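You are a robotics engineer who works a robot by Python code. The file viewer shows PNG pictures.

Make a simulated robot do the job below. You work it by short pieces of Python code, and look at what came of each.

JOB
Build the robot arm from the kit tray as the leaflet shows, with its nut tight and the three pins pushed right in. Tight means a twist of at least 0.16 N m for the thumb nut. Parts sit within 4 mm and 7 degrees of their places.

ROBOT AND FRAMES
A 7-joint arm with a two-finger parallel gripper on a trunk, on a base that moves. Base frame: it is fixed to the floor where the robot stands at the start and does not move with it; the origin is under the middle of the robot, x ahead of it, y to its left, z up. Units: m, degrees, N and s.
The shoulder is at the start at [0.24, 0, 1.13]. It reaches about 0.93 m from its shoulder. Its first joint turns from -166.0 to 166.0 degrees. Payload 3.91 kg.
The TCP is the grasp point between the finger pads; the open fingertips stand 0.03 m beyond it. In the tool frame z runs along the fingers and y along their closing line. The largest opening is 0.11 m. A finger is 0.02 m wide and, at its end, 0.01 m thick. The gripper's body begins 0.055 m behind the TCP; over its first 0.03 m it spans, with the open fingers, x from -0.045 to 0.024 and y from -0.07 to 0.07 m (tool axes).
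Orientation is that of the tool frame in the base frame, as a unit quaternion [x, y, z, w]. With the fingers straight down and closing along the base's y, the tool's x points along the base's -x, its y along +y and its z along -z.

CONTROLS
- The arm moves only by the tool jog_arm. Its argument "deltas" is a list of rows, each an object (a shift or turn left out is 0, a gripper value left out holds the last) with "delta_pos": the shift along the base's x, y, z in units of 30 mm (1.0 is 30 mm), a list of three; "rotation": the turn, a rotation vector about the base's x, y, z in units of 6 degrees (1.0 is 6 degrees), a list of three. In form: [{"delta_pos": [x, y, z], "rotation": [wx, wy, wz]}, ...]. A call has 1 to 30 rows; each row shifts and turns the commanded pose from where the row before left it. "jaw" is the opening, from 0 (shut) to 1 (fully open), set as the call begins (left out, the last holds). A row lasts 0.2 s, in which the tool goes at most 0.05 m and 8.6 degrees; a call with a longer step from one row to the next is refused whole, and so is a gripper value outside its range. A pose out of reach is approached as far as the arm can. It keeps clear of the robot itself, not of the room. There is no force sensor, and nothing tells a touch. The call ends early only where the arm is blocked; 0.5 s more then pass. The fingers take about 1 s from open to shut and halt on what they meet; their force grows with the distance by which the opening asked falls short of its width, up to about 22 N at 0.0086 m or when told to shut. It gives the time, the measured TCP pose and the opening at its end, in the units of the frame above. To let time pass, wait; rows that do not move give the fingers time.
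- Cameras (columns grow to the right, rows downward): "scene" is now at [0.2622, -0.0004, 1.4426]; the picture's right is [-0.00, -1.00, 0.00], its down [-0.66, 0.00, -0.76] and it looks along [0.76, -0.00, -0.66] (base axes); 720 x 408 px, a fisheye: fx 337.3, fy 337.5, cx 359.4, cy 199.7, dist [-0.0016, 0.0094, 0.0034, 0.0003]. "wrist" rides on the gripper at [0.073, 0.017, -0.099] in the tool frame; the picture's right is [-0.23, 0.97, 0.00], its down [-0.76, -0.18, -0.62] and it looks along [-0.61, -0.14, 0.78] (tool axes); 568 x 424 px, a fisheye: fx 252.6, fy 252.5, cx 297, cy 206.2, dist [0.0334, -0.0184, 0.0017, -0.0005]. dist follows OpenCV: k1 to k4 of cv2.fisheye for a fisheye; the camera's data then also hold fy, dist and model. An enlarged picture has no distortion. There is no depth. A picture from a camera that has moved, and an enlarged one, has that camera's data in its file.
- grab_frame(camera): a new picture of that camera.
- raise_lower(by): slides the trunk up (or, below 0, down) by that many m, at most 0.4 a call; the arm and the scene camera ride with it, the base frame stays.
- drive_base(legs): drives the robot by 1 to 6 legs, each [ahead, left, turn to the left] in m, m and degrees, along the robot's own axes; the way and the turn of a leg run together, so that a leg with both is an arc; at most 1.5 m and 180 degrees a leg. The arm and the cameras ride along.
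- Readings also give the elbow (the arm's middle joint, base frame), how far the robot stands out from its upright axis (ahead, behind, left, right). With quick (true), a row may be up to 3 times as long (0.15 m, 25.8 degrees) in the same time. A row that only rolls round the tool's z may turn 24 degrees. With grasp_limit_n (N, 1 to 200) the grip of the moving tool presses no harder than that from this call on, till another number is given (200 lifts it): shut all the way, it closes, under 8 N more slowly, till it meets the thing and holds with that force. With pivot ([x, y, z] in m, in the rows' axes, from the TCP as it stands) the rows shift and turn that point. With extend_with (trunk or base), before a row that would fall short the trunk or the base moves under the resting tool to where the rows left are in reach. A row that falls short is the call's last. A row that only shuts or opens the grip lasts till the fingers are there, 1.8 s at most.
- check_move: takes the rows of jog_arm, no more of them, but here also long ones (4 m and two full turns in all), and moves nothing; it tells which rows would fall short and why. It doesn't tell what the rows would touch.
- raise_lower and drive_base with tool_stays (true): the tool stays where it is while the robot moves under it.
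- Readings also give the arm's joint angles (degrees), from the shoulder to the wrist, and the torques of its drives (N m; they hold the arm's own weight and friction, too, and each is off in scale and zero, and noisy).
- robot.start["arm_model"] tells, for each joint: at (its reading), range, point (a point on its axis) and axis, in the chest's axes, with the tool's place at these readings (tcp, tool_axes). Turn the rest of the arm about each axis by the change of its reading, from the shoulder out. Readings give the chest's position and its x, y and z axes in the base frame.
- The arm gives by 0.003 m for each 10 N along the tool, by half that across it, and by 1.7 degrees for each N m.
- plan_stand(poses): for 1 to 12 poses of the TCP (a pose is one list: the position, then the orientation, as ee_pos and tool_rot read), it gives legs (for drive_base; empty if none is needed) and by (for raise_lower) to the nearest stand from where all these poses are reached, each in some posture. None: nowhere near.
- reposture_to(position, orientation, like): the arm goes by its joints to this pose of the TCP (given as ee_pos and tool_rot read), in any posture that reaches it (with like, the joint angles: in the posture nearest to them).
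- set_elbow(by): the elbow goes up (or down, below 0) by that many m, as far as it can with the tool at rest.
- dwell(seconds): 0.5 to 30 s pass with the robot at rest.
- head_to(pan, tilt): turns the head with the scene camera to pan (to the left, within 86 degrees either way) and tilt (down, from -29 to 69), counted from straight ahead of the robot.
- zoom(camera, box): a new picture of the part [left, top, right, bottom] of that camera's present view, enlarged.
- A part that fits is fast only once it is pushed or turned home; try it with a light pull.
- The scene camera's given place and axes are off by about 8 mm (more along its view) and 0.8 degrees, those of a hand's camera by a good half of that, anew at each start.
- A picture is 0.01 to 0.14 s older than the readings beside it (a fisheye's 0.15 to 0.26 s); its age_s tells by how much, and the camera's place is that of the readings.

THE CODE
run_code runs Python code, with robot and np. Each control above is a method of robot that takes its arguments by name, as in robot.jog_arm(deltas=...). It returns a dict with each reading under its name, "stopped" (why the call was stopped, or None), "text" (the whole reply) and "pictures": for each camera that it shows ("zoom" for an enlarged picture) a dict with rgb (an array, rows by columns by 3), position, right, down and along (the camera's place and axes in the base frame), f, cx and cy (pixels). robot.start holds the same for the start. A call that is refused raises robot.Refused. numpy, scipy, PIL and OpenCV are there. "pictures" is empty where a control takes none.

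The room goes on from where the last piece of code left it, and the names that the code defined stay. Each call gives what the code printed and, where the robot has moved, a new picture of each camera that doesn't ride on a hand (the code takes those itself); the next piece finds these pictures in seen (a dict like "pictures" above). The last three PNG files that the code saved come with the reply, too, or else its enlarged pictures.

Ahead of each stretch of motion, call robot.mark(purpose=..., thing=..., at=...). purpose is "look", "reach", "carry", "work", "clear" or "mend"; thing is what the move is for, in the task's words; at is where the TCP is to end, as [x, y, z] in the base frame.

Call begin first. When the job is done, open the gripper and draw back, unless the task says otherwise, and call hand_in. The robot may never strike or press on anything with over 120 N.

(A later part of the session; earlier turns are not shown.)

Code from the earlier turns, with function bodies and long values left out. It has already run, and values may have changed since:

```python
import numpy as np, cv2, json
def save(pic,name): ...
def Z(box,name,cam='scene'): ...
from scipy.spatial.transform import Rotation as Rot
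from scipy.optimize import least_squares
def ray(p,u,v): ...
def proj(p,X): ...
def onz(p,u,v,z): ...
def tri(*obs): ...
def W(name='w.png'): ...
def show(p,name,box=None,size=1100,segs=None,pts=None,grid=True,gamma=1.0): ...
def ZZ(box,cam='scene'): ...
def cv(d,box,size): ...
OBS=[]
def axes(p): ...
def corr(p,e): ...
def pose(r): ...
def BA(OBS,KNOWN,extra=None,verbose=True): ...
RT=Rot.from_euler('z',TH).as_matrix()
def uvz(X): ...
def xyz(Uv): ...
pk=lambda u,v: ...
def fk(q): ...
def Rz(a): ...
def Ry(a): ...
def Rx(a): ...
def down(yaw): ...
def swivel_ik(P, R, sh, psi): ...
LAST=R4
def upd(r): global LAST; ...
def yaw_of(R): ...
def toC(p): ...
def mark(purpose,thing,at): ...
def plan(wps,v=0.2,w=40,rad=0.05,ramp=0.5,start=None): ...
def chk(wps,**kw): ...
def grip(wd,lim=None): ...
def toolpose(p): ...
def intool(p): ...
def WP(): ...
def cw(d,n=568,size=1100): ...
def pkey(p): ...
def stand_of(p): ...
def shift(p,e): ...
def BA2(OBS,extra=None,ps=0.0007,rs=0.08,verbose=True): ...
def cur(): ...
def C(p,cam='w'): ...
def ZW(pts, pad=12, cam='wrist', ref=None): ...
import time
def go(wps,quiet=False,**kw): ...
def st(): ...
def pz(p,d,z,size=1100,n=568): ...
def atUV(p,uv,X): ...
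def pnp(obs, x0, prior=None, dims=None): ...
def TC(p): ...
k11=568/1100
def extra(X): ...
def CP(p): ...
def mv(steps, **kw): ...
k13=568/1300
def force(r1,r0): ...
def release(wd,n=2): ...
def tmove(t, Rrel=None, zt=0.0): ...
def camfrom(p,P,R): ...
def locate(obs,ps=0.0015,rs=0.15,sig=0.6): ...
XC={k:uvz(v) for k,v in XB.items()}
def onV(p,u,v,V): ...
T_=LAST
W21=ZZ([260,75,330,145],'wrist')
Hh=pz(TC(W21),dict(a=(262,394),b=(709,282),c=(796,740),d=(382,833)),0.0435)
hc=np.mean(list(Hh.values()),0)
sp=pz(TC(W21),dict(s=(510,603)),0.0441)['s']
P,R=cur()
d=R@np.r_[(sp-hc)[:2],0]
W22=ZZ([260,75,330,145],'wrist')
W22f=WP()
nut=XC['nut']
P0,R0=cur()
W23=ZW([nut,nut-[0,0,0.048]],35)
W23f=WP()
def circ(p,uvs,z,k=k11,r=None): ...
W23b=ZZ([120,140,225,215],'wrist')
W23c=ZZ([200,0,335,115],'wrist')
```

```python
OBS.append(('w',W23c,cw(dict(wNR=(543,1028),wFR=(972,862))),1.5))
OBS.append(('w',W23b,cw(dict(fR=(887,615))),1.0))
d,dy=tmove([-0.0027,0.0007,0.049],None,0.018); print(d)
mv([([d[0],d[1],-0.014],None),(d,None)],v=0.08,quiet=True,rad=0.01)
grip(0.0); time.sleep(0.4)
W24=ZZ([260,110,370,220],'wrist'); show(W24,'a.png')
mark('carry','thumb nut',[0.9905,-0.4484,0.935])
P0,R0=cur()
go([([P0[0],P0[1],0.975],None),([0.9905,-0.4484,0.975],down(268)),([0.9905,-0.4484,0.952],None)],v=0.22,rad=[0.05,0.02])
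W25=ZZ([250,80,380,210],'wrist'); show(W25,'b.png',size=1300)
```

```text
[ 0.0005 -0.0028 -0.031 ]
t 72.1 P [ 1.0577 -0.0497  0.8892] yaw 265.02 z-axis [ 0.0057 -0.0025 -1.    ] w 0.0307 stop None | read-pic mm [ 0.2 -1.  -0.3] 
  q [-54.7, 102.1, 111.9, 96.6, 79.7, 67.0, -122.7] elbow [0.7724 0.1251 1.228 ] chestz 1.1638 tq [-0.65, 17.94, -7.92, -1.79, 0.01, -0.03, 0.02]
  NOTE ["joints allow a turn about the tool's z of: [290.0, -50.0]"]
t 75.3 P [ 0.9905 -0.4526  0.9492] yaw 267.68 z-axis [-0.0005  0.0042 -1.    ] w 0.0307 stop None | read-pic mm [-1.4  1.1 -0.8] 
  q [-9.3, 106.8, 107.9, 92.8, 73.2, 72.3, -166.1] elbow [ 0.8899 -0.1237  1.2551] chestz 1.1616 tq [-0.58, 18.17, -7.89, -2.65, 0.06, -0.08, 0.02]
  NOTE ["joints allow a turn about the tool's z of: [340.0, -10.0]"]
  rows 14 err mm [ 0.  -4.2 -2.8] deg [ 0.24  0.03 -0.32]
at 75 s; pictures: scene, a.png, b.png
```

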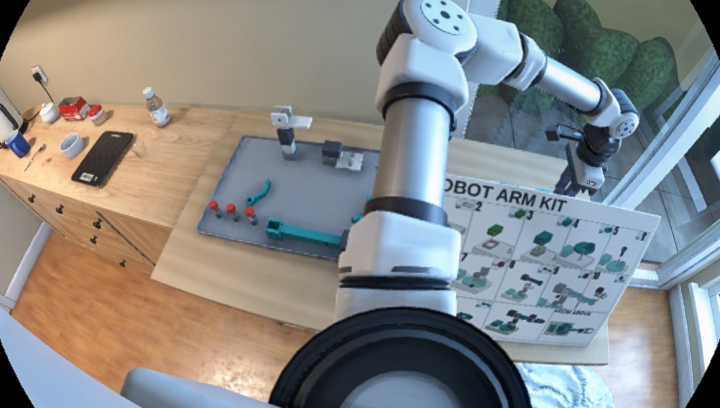

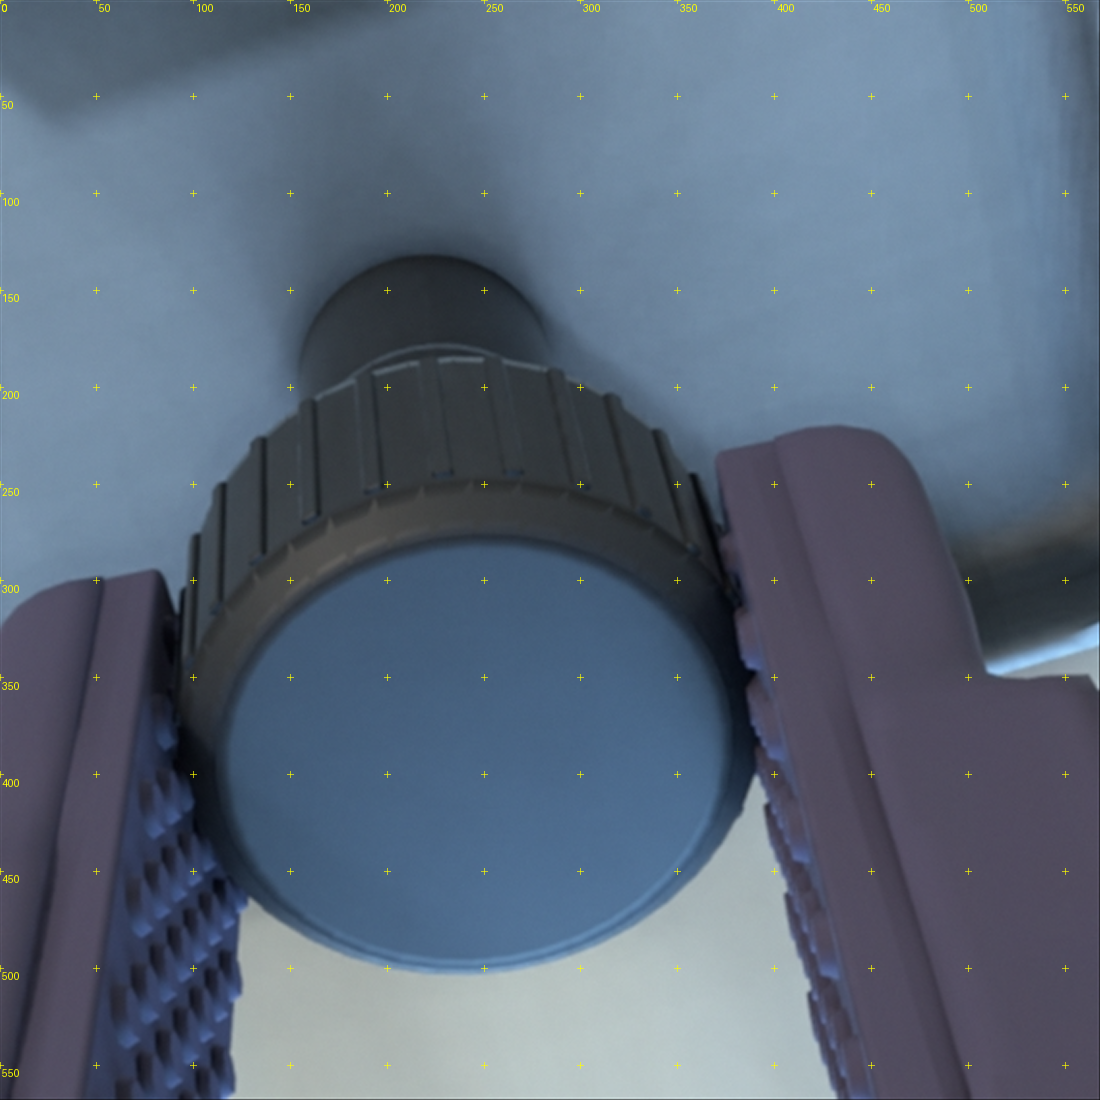

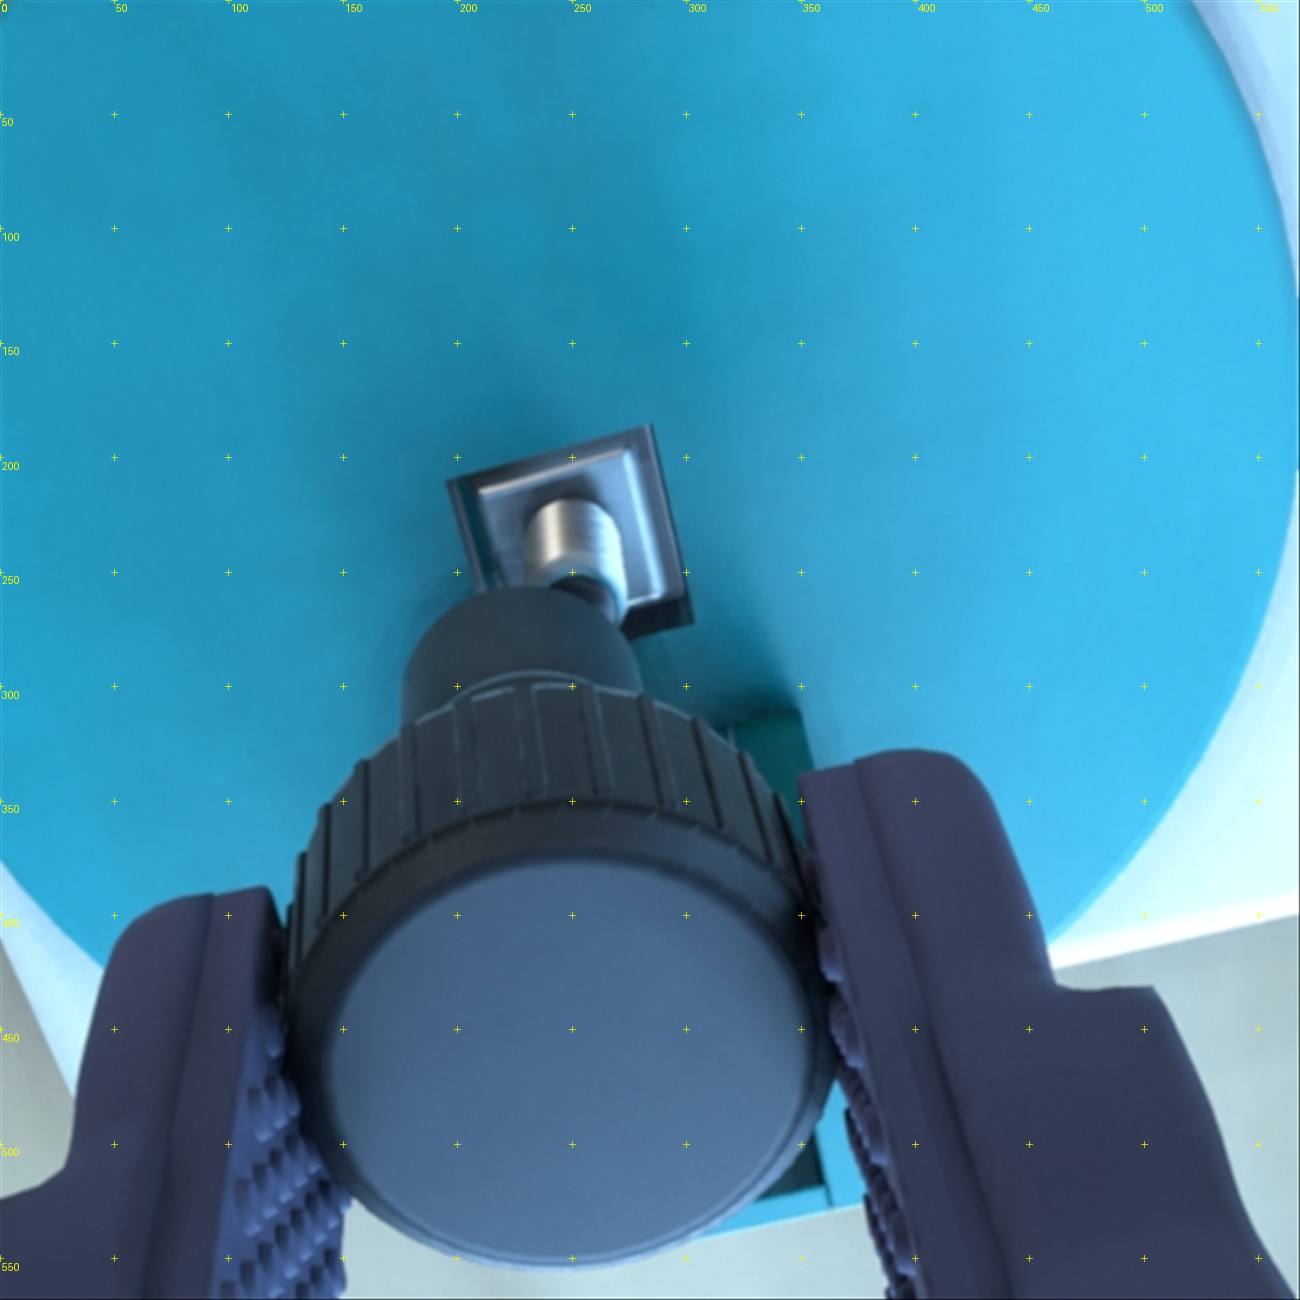

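```python
for z in (0.018,0.019,0.020):
    c1=circ(TC(W24),[(222,765),(730,740),(485,540),(465,962)],z)
    c2=circ(TC(W24),[(428,254),(300,370),(546,335),(340,291),(515,290)],z+0.0478)
for z in (0.0875,0.0887,0.090):
    o=pz(TC(W25),dict(a=(446,481),b=(652,424),c=(694,622)),z,1300); print((o['a']+o['c'])/2,np.linalg.norm(o['a']-o['b']),np.linalg.norm(o['c']-o['b']))
    o=pz(TC(W25),dict(a=(479,491),b=(630,450),c=(662,596)),z+0.0018,1300); print((o['a']+o['c'])/2,np.linalg.norm(o['a']-o['b']))
o=pz(TC(W22),dict(a=(343,425),b=(653,346),c=(722,672)),0.0455); print((o['a']+o['c'])/2,np.linalg.norm(o['a']-o['b']))
```

```text
circle z 0.018 [-0.      0.0003  0.0138] res mm [ 0.08  0.08 -0.09 -0.08]
  circle z 0.0658 [ 0.0014 -0.0015  0.0088] res mm [ 0.11  0.04  0.01 -0.11 -0.06]
  circle z 0.019 [-0.0007  0.0002  0.0139] res mm [ 0.08  0.08 -0.09 -0.08]
  circle z 0.0668 [ 0.001  -0.0016  0.0089] res mm [ 0.11  0.04  0.01 -0.11 -0.06]
  circle z 0.02 [-0.0013  0.0001  0.014 ] res mm [ 0.08  0.08 -0.09 -0.08]
  circle z 0.0678 [ 0.0005 -0.0017  0.009 ] res mm [ 0.12  0.04  0.01 -0.11 -0.06]
  a [ 0.0114 -0.0052  0.0875]
  b [0.0121 0.0115 0.0875]
  c [-0.0044  0.012   0.0875]
[0.0035 0.0034 0.0875] 0.01663717193795699 0.01653318464091524
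  a [ 0.0094 -0.0029  0.0893]
  b [0.0099 0.0094 0.0893]
  c [-0.0024  0.0098  0.0893]
[0.0035 0.0034 0.0893] 0.012362888098708795
  a [ 0.011  -0.0053  0.0887]
  b [0.0117 0.0115 0.0887]
  c [-0.0049  0.012   0.0887]
[0.0031 0.0034 0.0887] 0.01674946871456575 0.016644779529107534
  a [ 0.009  -0.003   0.0905]
  b [0.0095 0.0094 0.0905]
  c [-0.0028  0.0098  0.0905]
[0.0031 0.0034 0.0905] 0.012445498125734982
  a [ 0.0106 -0.0054  0.09  ]
  b [0.0113 0.0115 0.09  ]
  c [-0.0054  0.012   0.09  ]
[0.0026 0.0033 0.09  ] 0.016871123555891918 0.016765673991315858
  a [ 0.0086 -0.0031  0.0918]
  b [0.0091 0.0094 0.0918]
  c [-0.0034  0.0098  0.0918]
[0.0026 0.0033 0.0918] 0.012534992321680021
  a [ 0.0392 -0.0062  0.0455]
  b [0.0393 0.0058 0.0455]
  c [0.0271 0.0059 0.0455]
[ 0.0332 -0.0001  0.0455] 0.011983525687194076
at 75 s; pictures: none, as the robot has not moved
```

```python
W25b=ZZ([275,115,335,175],'wrist'); show(W25b,'a.png',gamma=0.6)
c1=circ(TC(W25),[(328,1065),(812,1040),(575,858),(555,1260)],0.018,k13)
c2=circ(TC(W25),[(523,586),(401,700),(640,680),(437,620),(605,618)],0.0658,k13)
```

```text
circle z 0.018 [-0.0001  0.0003  0.0138] res mm [ 0.08  0.08 -0.09 -0.07]
  circle z 0.0658 [ 0.0014 -0.0015  0.0089] res mm [ 0.03  0.    0.01 -0.01 -0.03]
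at 75 s; pictures: a.png
```

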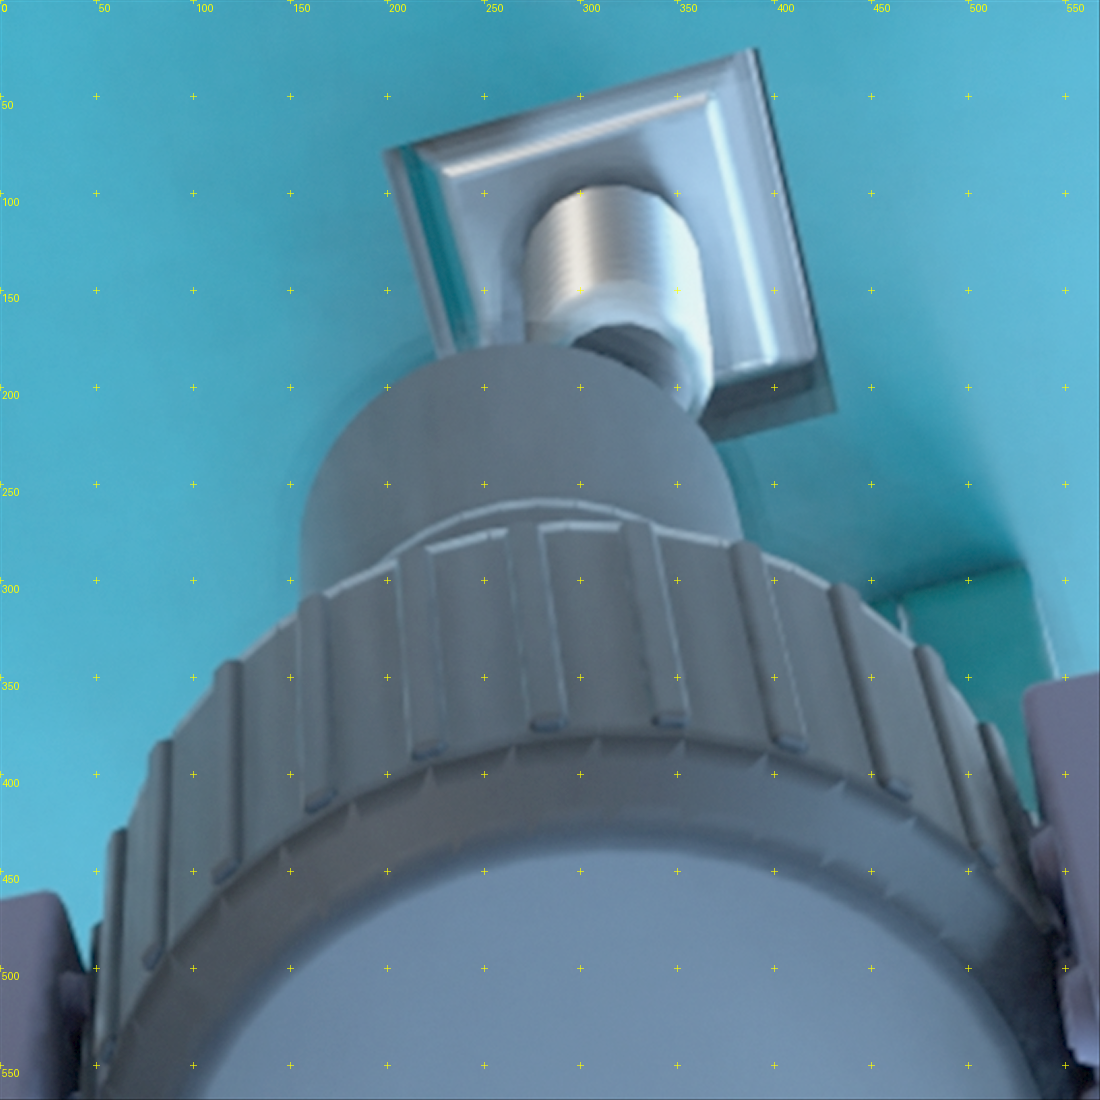

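```python
def align(a_world,target):
    a=a_world/np.linalg.norm(a_world); t=np.array(target,float); v=np.cross(a,t); s=np.linalg.norm(v)
    return np.degrees(v/max(s,1e-12)*np.arctan2(s,a@t))
def rv(d): return Rot.from_rotvec(np.radians(d)).as_matrix()
P,R=cur(); na=np.array([0.008,-0.030,1]); nb=np.array([0.0005,-0.0015,0.067])
S=R@np.array([0.0033,0.0034,0.0887]); dr=align(R@na,[0,0,-1]); d=S+[0,0,0.0129+0.0015]-rv(dr)@R@nb; print(dr,d)
mv([([d[0],d[1],d[2]],dr)],v=0.025)
W26=ZZ([270,100,340,170],'wrist'); show(W26,'a.png',gamma=0.7)
```

```text
[-0.7689 -1.7268 -0.    ] [ 0.003   0.0036 -0.0073]
t 76.3 P [ 0.9943 -0.4483  0.9431] yaw 267.65 z-axis [ 0.0252 -0.0107 -0.9996] w 0.0307 stop None | read-pic mm [-0.4  1.4  1.1] 
  q [-10.4, 106.8, 108.4, 94.1, 75.0, 70.4, -166.6] elbow [ 0.8861 -0.113   1.2573] chestz 1.1615 tq [-0.57, 17.98, -7.86, -2.2, 0.12, -0.11, -0.06]
  NOTE ["joints allow a turn about the tool's z of: [340.0, -10.0]"]
  rows 4 err mm [0.8 0.7 1.2] deg [-0.08  0.26 -0.04]
at 76 s; pictures: scene, a.png
```

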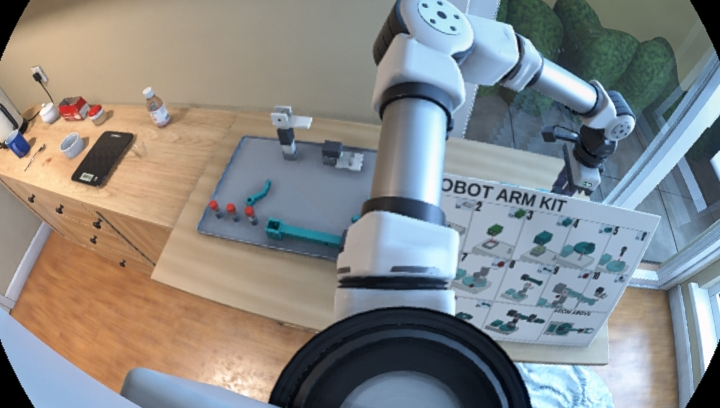

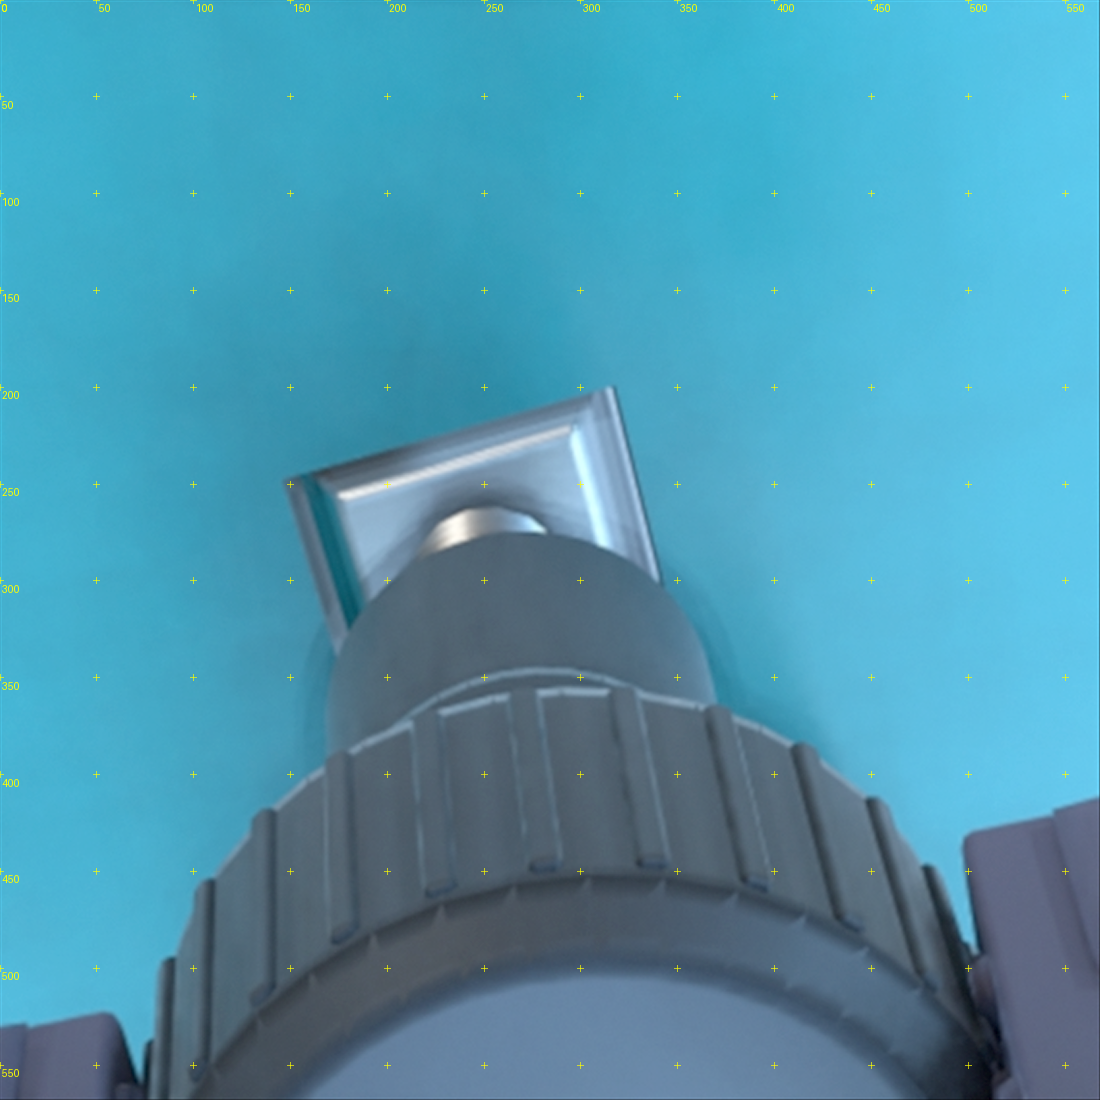

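```python
P,R=cur(); up=R.T@np.array([0,0,1.])
def onplane(p,u,v,n,x0):
    o,d=ray(p,u,v); return o+d*((x0-o)@n)/(d@n)
for z in (0.0804,0.0814,0.0824):
    a1=onplane(TC(W26),283*k11,481*k11,up,np.array([0,0,z])); a2=onplane(TC(W26),616*k11,385*k11,up,np.array([0,0,z]))
    e=a2-a1; L=np.linalg.norm(e); n=np.cross(e/L,up); n*=np.sign(-n[0]); c=(a1+a2)/2+n*0.0083
    print(z,L,'stud axis at nut bottom',c+up*((nb-c)@up),'offset world',R@(c-nb))
```

```text
0.0804 0.016531364722554297 stud axis at nut bottom [ 0.0016 -0.0022  0.067 ] offset world [-0.0007  0.0012 -0.0134]
0.0814 0.016628440309614235 stud axis at nut bottom [ 0.0013 -0.0023  0.067 ] offset world [-0.0008  0.0008 -0.0144]
0.0824 0.016725515896674172 stud axis at nut bottom [ 0.0009 -0.0024  0.067 ] offset world [-0.0008  0.0004 -0.0154]
at 76 s; pictures: none, as the robot has not moved
```

```python
T_=LAST
mv([([-0.0007,0.0005,-0.0015],None),([-0.0007,0.0005,-0.008],None)],v=0.015,rad=0.001); F=force(LAST,T_); print(F)
W27=ZZ([270,100,340,170],'wrist'); show(W27,'a.png',gamma=0.7)
```

```text
t 77.6 P [ 0.9924 -0.4475  0.9377] yaw 267.65 z-axis [ 0.0195 -0.0143 -0.9997] w 0.0307 stop None | read-pic mm [ 0.8  0.1 -1.7] 
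  q [-10.5, 106.2, 108.8, 94.3, 75.4, 69.7, -166.7] elbow [ 0.8883 -0.1142  1.2547] chestz 1.1615 tq [-1.77, 18.13, -6.64, -3.22, 0.71, 0.35, -0.04]
  NOTE ["joints allow a turn about the tool's z of: [340.0, -10.0]"]
  rows 6 err mm [-1.2  0.3  2.6] deg [-0.21  0.32 -0.01]
[-2.61 -1.27  1.12 -0.3  -0.01  0.01]
at 78 s; pictures: scene, a.png
```

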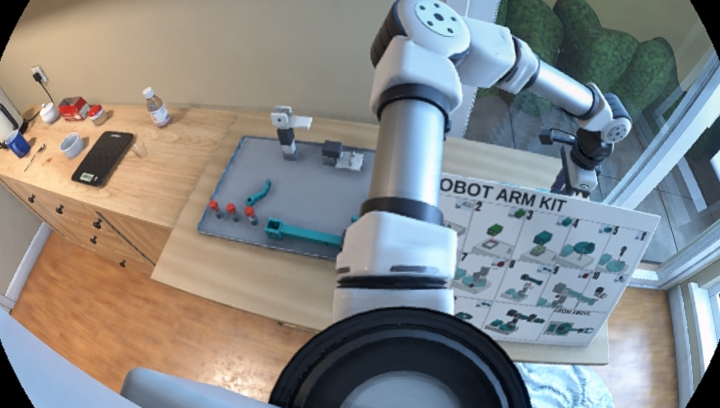

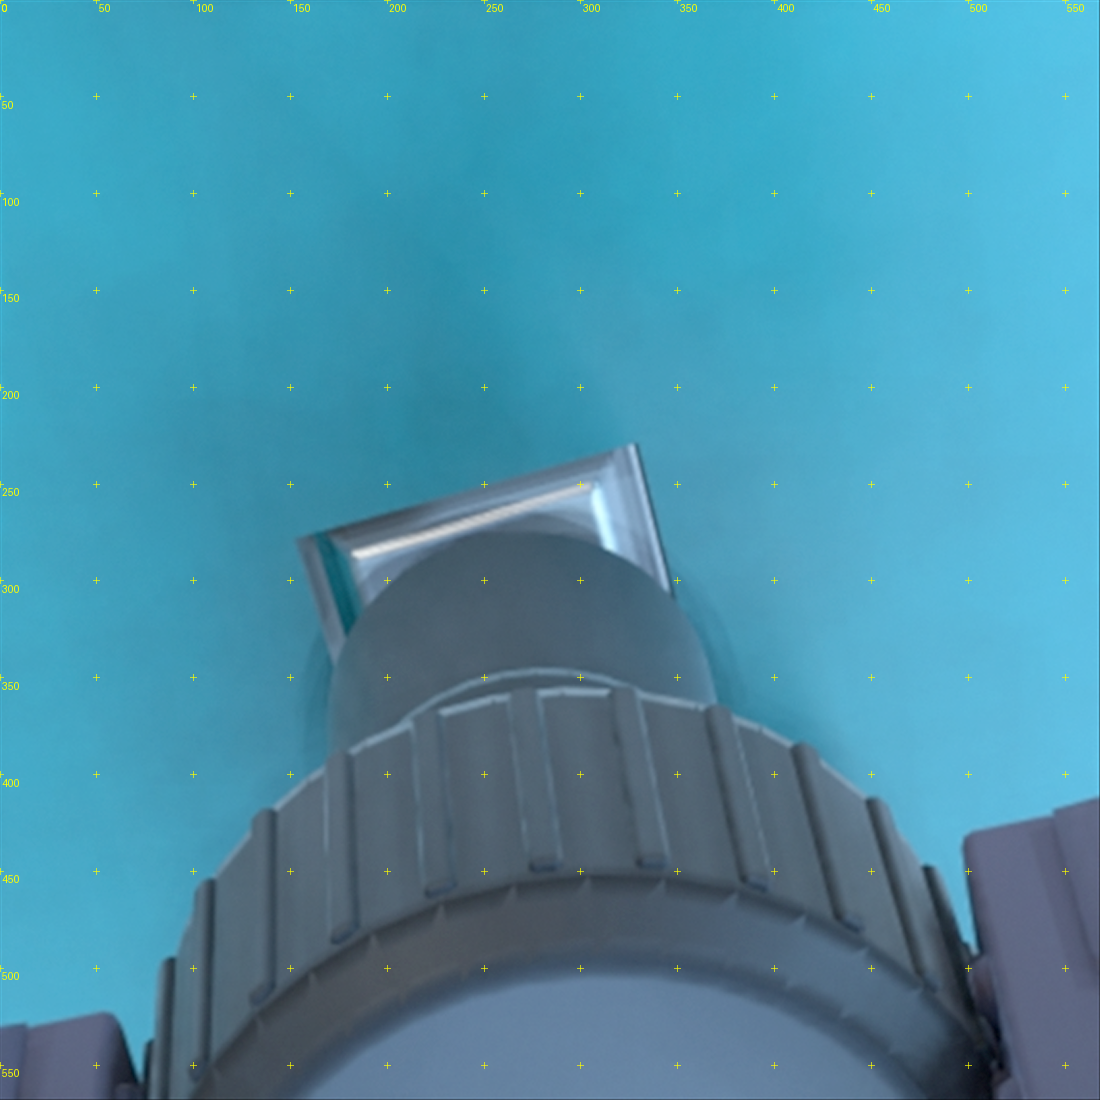

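```python
def nutgap(p,uv1,uv2):
    P,R=toolpose(p); R=RT.T@R; up=R.T@np.array([0,0,1.])
    def f(z):
        a1=onplane(TC(p),uv1[0]*k11,uv1[1]*k11,up,np.array([0,0,z])); a2=onplane(TC(p),uv2[0]*k11,uv2[1]*k11,up,np.array([0,0,z])); e=a2-a1; L=np.linalg.norm(e); n=np.cross(e/L,up); n*=np.sign(-n[0]); return L,R@((a1+a2)/2+n*0.0083-nb)
    from scipy.optimize import brentq
    z=brentq(lambda z:f(z)[0]-0.01668,0.04,0.12); print('stud-nut offset',f(z)[1]); return f(z)[1]
nutgap(W26,(283,481),(616,385)); nutgap(W27,(296,539),(638,443))
mv([([-0.0004,-0.0002,-0.0045],None)],v=0.015); F=force(LAST,T_); print(F)
W28=ZZ([270,100,340,170],'wrist'); show(W28,'a.png',gamma=0.7)
```

```text
stud-nut offset [-0.0008  0.0006 -0.0149]
stud-nut offset [-0.0004 -0.0002 -0.0089]
t 78.7 P [ 0.992  -0.4472  0.9334] yaw 267.58 z-axis [ 0.0244 -0.0144 -0.9996] w 0.0306 stop None | read-pic mm [ 0.3  0.5 -0.1] 
  q [-10.4, 106.0, 109.2, 94.4, 75.8, 69.3, -166.9] elbow [ 0.8879 -0.113   1.2497] chestz 1.1617 tq [-1.96, 16.24, -5.11, -2.97, 0.41, 0.61, 0.0]
  NOTE ["joints allow a turn about the tool's z of: [340.0, -10.0]"]
  rows 4 err mm [0.  0.5 0.2] deg [-0.   -0.28 -0.07]
[-2.9  -1.73  4.68 -0.38 -0.4   0.05]
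at 79 s; pictures: scene, a.png
```

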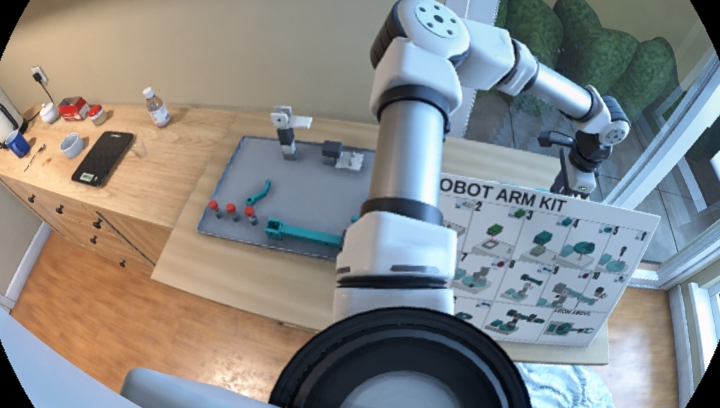

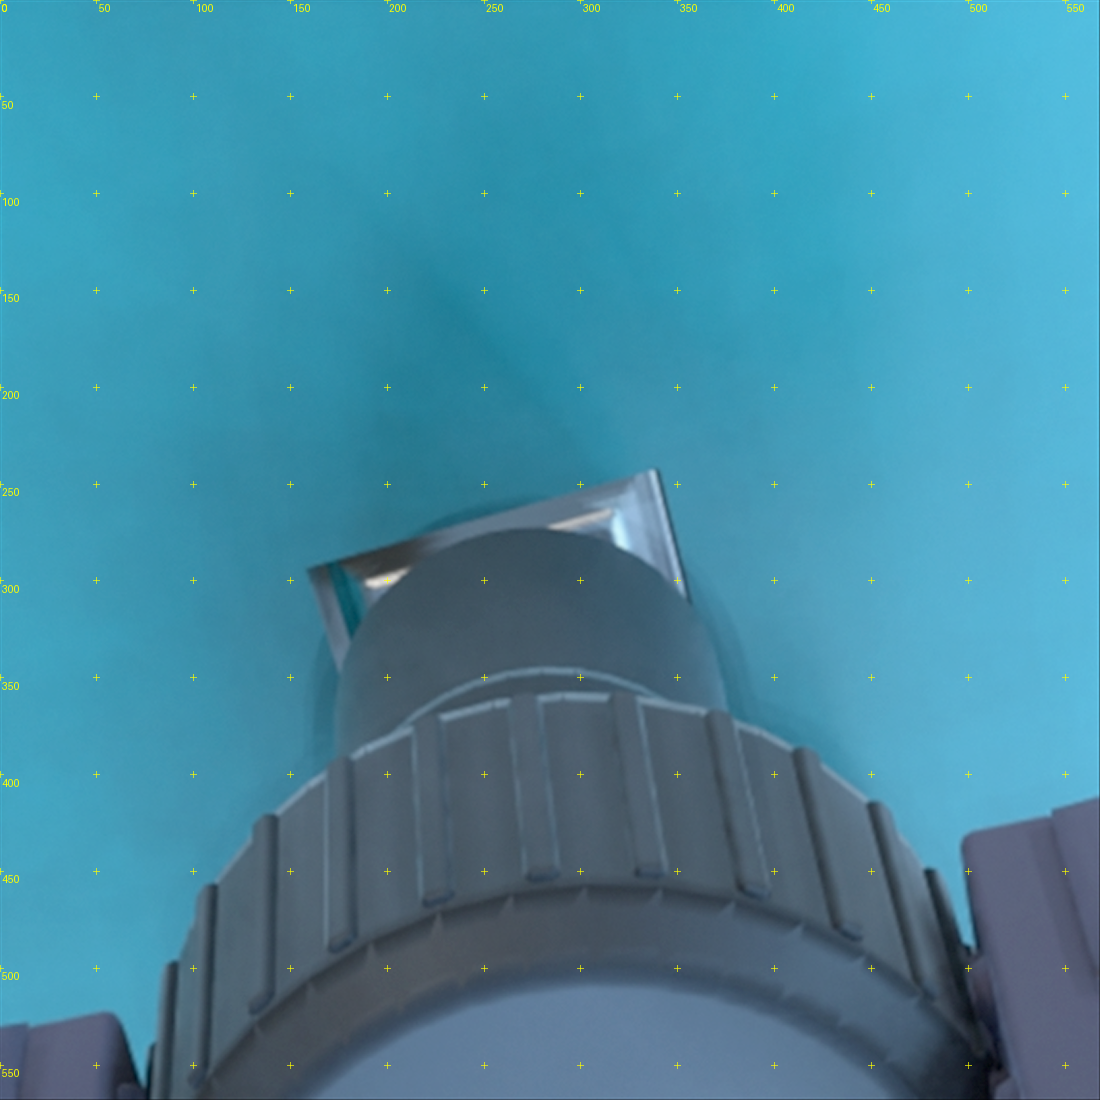

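```python
nutgap(W28,(307,570),(658,467))
mark('work','thumb nut',[0.991,-0.4484,0.928])
def turn(deg,dz,piv_tool=(0,0.0003,0.024),step=8.4,dxy=(0,0)):
    P,R=cur(); n=int(np.ceil(abs(deg)/step)); piv=xyz(R@np.array(piv_tool))
    rows=[{'delta_pos':[float(x) for x in xyz([dxy[0],dxy[1],dz])/n/0.03],'rotation':[0,0,deg/n/6]} for _ in range(n)]
    r=upd(robot.jog_arm(deltas=rows,pivot=[float(x) for x in piv])); time.sleep(0.4); st(); return r
turn(-150,-0.001,dxy=(-0.0003,-0.0003)); print(force(LAST,T_))
W29=ZZ([270,100,340,170],'wrist'); show(W29,'a.png',gamma=0.7)
```

```text
stud-nut offset [ 0.0005  0.0005 -0.0035]
t 82.7 P [ 0.9914 -0.4452  0.9327] yaw 118.03 z-axis [-0.0294  0.0029 -0.9996] w 0.0306 stop None | read-pic mm [ 2.4  1.3 -0.5] 
  q [-11.8, 98.1, 101.6, 91.8, 80.4, 78.7, -16.3] elbow [ 0.8965 -0.105   1.2061] chestz 1.1615 tq [0.33, 16.77, -8.29, -2.3, 0.73, -1.18, -0.05]
  NOTE ["joints allow a turn about the tool's z of: [180.0, -170.0]"]
[-1.68  3.6   3.33  0.19  0.42  0.01]
at 83 s; pictures: scene, a.png
```

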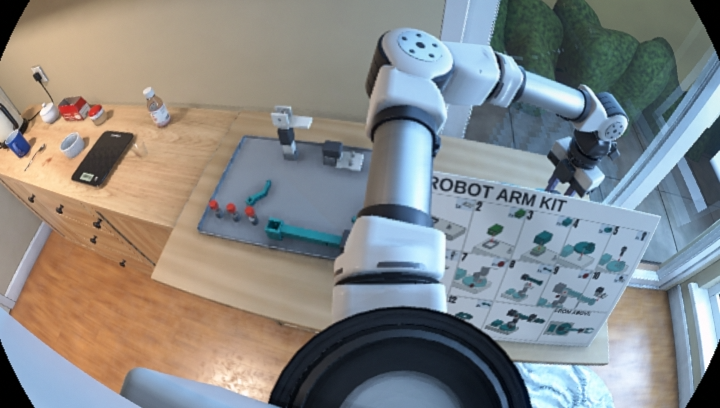

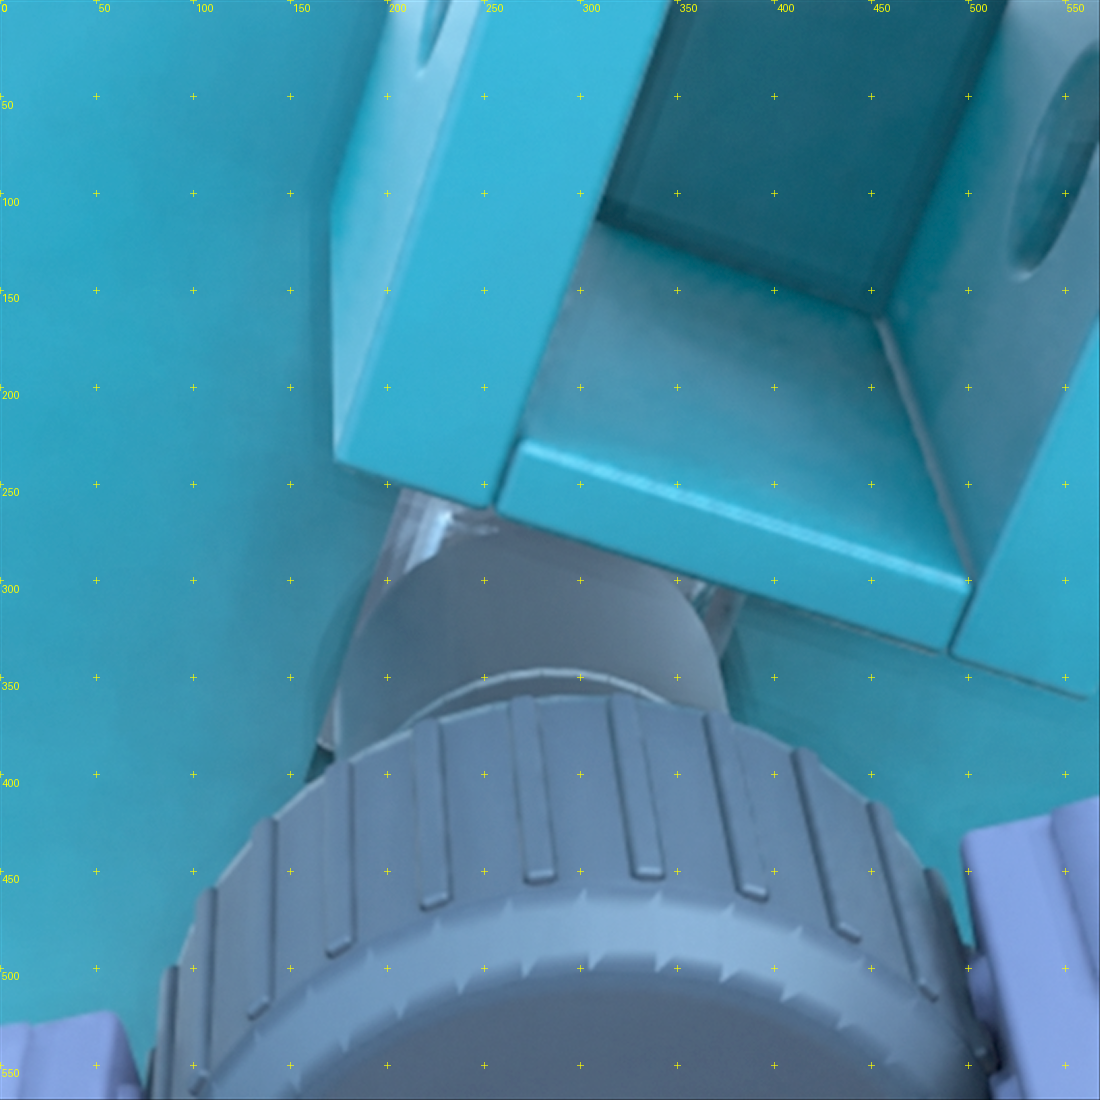

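```python
turn(-90,-0.0007); print(force(LAST,T_))
if abs(LAST['joint torques'][6])<0.15 and uvz(LAST['elbow'])[2]>1.18:
    turn(-80,-0.0006); print(force(LAST,T_))
W30=ZZ([270,100,340,170],'wrist'); show(W30,'a.png',gamma=0.7); show(WP(),'b.png')
```

```text
t 85.2 P [ 0.9941 -0.4463  0.9324] yaw 28.23 z-axis [-0.0002  0.0288 -0.9996] w 0.0306 stop None | read-pic mm [-0.3  0.3  0.4] 
  q [-11.3, 96.0, 99.5, 91.8, 84.5, 82.0, 72.0] elbow [ 0.8958 -0.1082  1.1928] chestz 1.1615 tq [2.15, 15.36, -7.08, -0.56, -0.22, -0.85, -0.04]
  NOTE ["joints allow a turn about the tool's z of: [100.0, -250.0]"]
[ 2.68  4.16  5.15 -0.08  0.31  0.03]
t 87.5 P [ 0.9926 -0.4469  0.9328] yaw 308.46 z-axis [ 0.0305  0.0058 -0.9995] w 0.0306 stop None | read-pic mm [ 0.1 -0.1 -0.4] 
  q [-12.3, 94.9, 98.3, 93.8, 87.3, 81.5, 150.4] elbow [ 0.8932 -0.101   1.19  ] chestz 1.1615 tq [-0.05, 14.16, -5.37, -0.48, -0.36, 0.08, -0.01]
  NOTE ["joints allow a turn about the tool's z of: [20.0, -320.0]"]
[ 3.78 -1.13  6.88  0.12  0.26  0.06]
at 87 s; pictures: scene, a.png, b.png
```

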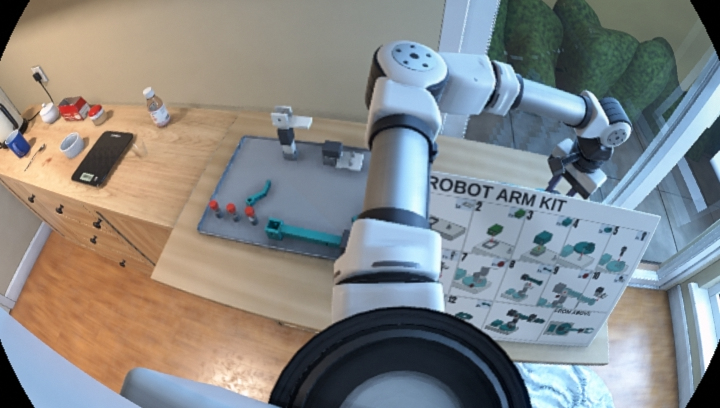

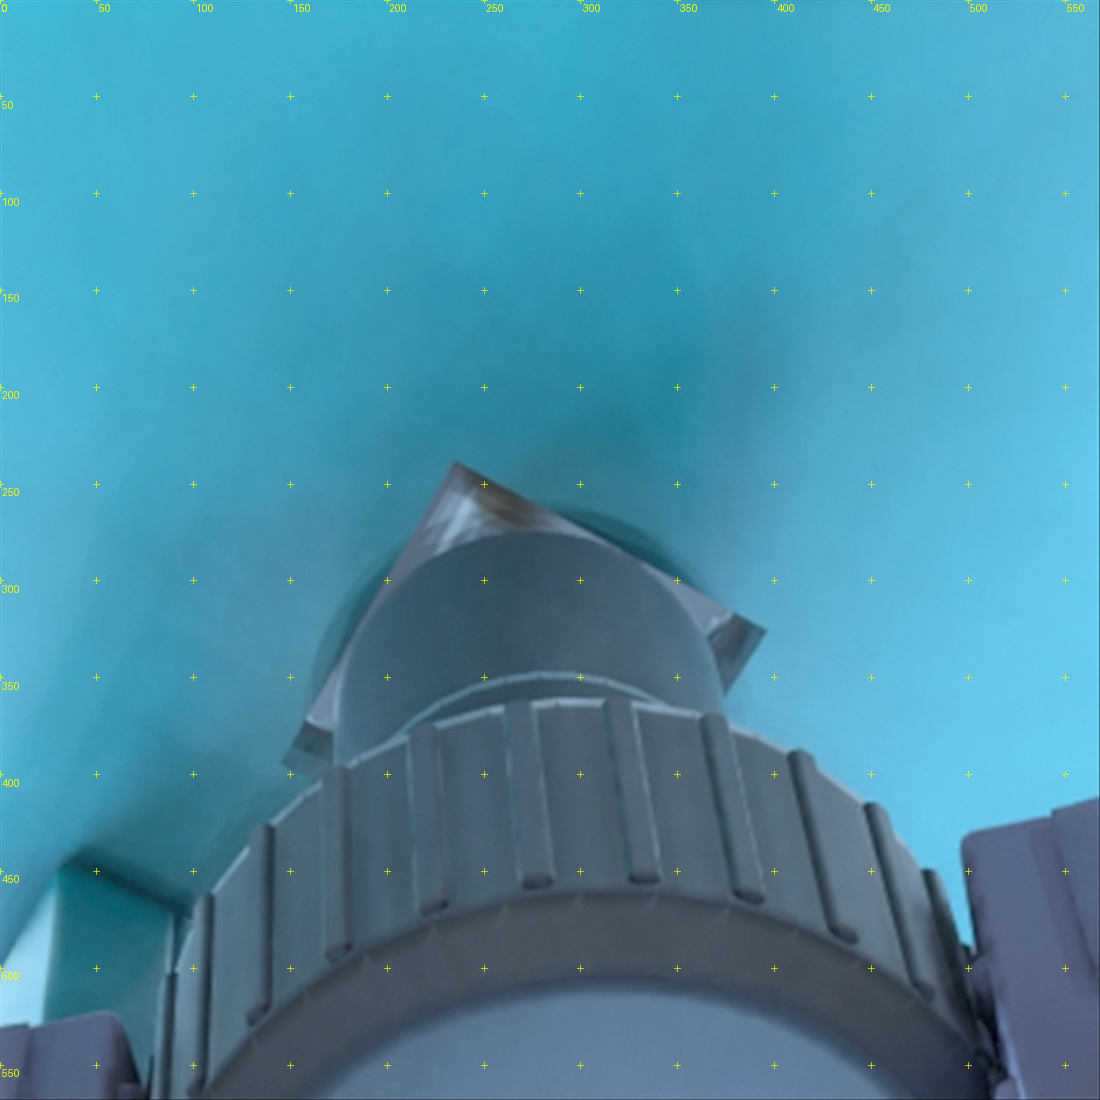

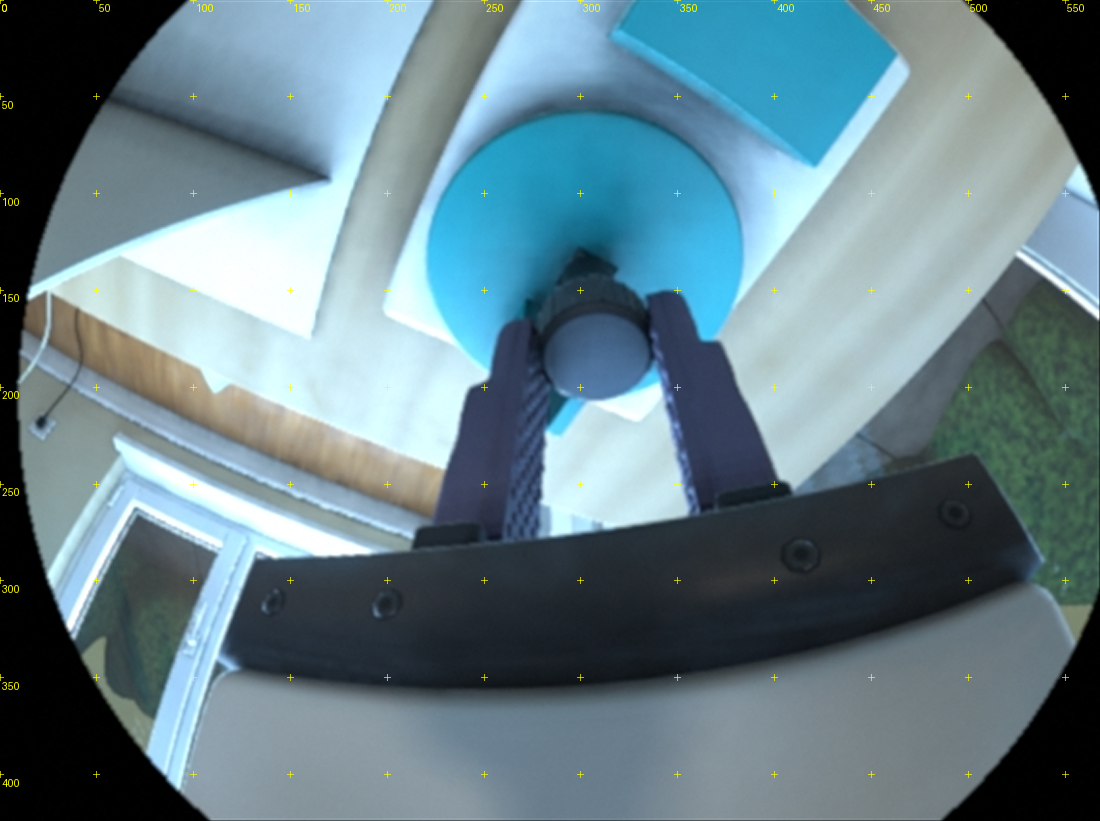

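```python
def discpose(p,pts,model,z0=0.071):
    P,R=toolpose(p); R=RT.T@R
    def f(x):
        Rr=R.T@Rz(x[3]); return (proj(TC(p),np.array(model)@Rr.T+x[:3])-np.array(pts)*k11).ravel()
    s=least_squares(f,[0,0,z0,0]); print('  hole centre in tool',s.x,'res',s.fun.round(1)); return s.x[:3],R.T@np.array([0,0,1.])
def gap(p,c,up,edge):
    def f(g):
        X=np.array([onplane(TC(p),u*k11,v*k11,up,c+up*g[0]) for u,v in edge]); return np.linalg.norm(X-(c+up*g[0]),axis=1)-0.0089
    s=least_squares(f,[0.004]); print('  gap',s.x,(s.fun*1e3).round(2))
h=0.00834
c,up=discpose(W27,[(296,539),(638,443)],[(-h,h,0),(h,h,0)]); gap(W27,c,up,[(520,531),(400,573),(640,565)])
c,up=discpose(W28,[(307,570),(658,467)],[(-h,h,0),(h,h,0)]); gap(W28,c,up,[(530,527),(410,567),(650,562)])
c,up=discpose(W30,[(456,461),(767,630),(282,763)],[(-h,h,0),(h,h,0),(-h,-h,0)]); gap(W30,c,up,[(530,531),(410,570),(650,568)])
```

```text
hole centre in tool [ 0.0004 -0.002   0.0759  0.3064] res [0. 0. 0. 0.]
  gap [0.0069] [-0.04 -0.12  0.2 ]
  hole centre in tool [ 0.001  -0.0011  0.0705  0.9053] res [ 0. -0. -0.  0.]
  gap [0.0031] [-0.06  0.12 -0.05]
  hole centre in tool [ 0.0007 -0.0015  0.0699 -3.9192] res [-0.2 -0.1  0.1  0.2  0.2 -0.1]
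  gap [0.002] [-0.04 -0.05  0.13]
at 87 s; pictures: none, as the robot has not moved
```

```python
o=pz(C(W29),dict(a=(334,460),b=(1087,700),c=(670,0),d=(493,510)),0.891); print(np.degrees(np.arctan2(*(o['b']-o['a'])[1::-1])),np.degrees(np.arctan2(*(o['c']-o['d'])[1::-1])))
o=pz(C(W30),dict(a=(456,461),b=(767,630),c=(282,763)),0.8625); print(np.degrees(np.arctan2(*(o['b']-o['a'])[1::-1])),np.degrees(np.arctan2(*(o['c']-o['a'])[1::-1])))
W30b=ZZ([255,110,345,235],'wrist'); show(W30b,'a.png',gamma=0.7)
W30c=ZZ([190,0,480,230],'wrist'); show(W30c,'b.png')
```

```text
a [ 1.005  -0.4642  0.891 ]
  b [ 0.9743 -0.4622  0.891 ]
  c [ 0.9977 -0.4826  0.891 ]
  d [ 0.9987 -0.4638  0.891 ]
176.4350460524288 -93.16622538133058
  a [ 0.9854 -0.4382  0.8625]
  b [ 1.0021 -0.4393  0.8625]
  c [ 0.9843 -0.4549  0.8625]
-3.8956240878020396 -94.02604869148277
at 87 s; pictures: a.png, b.png
```

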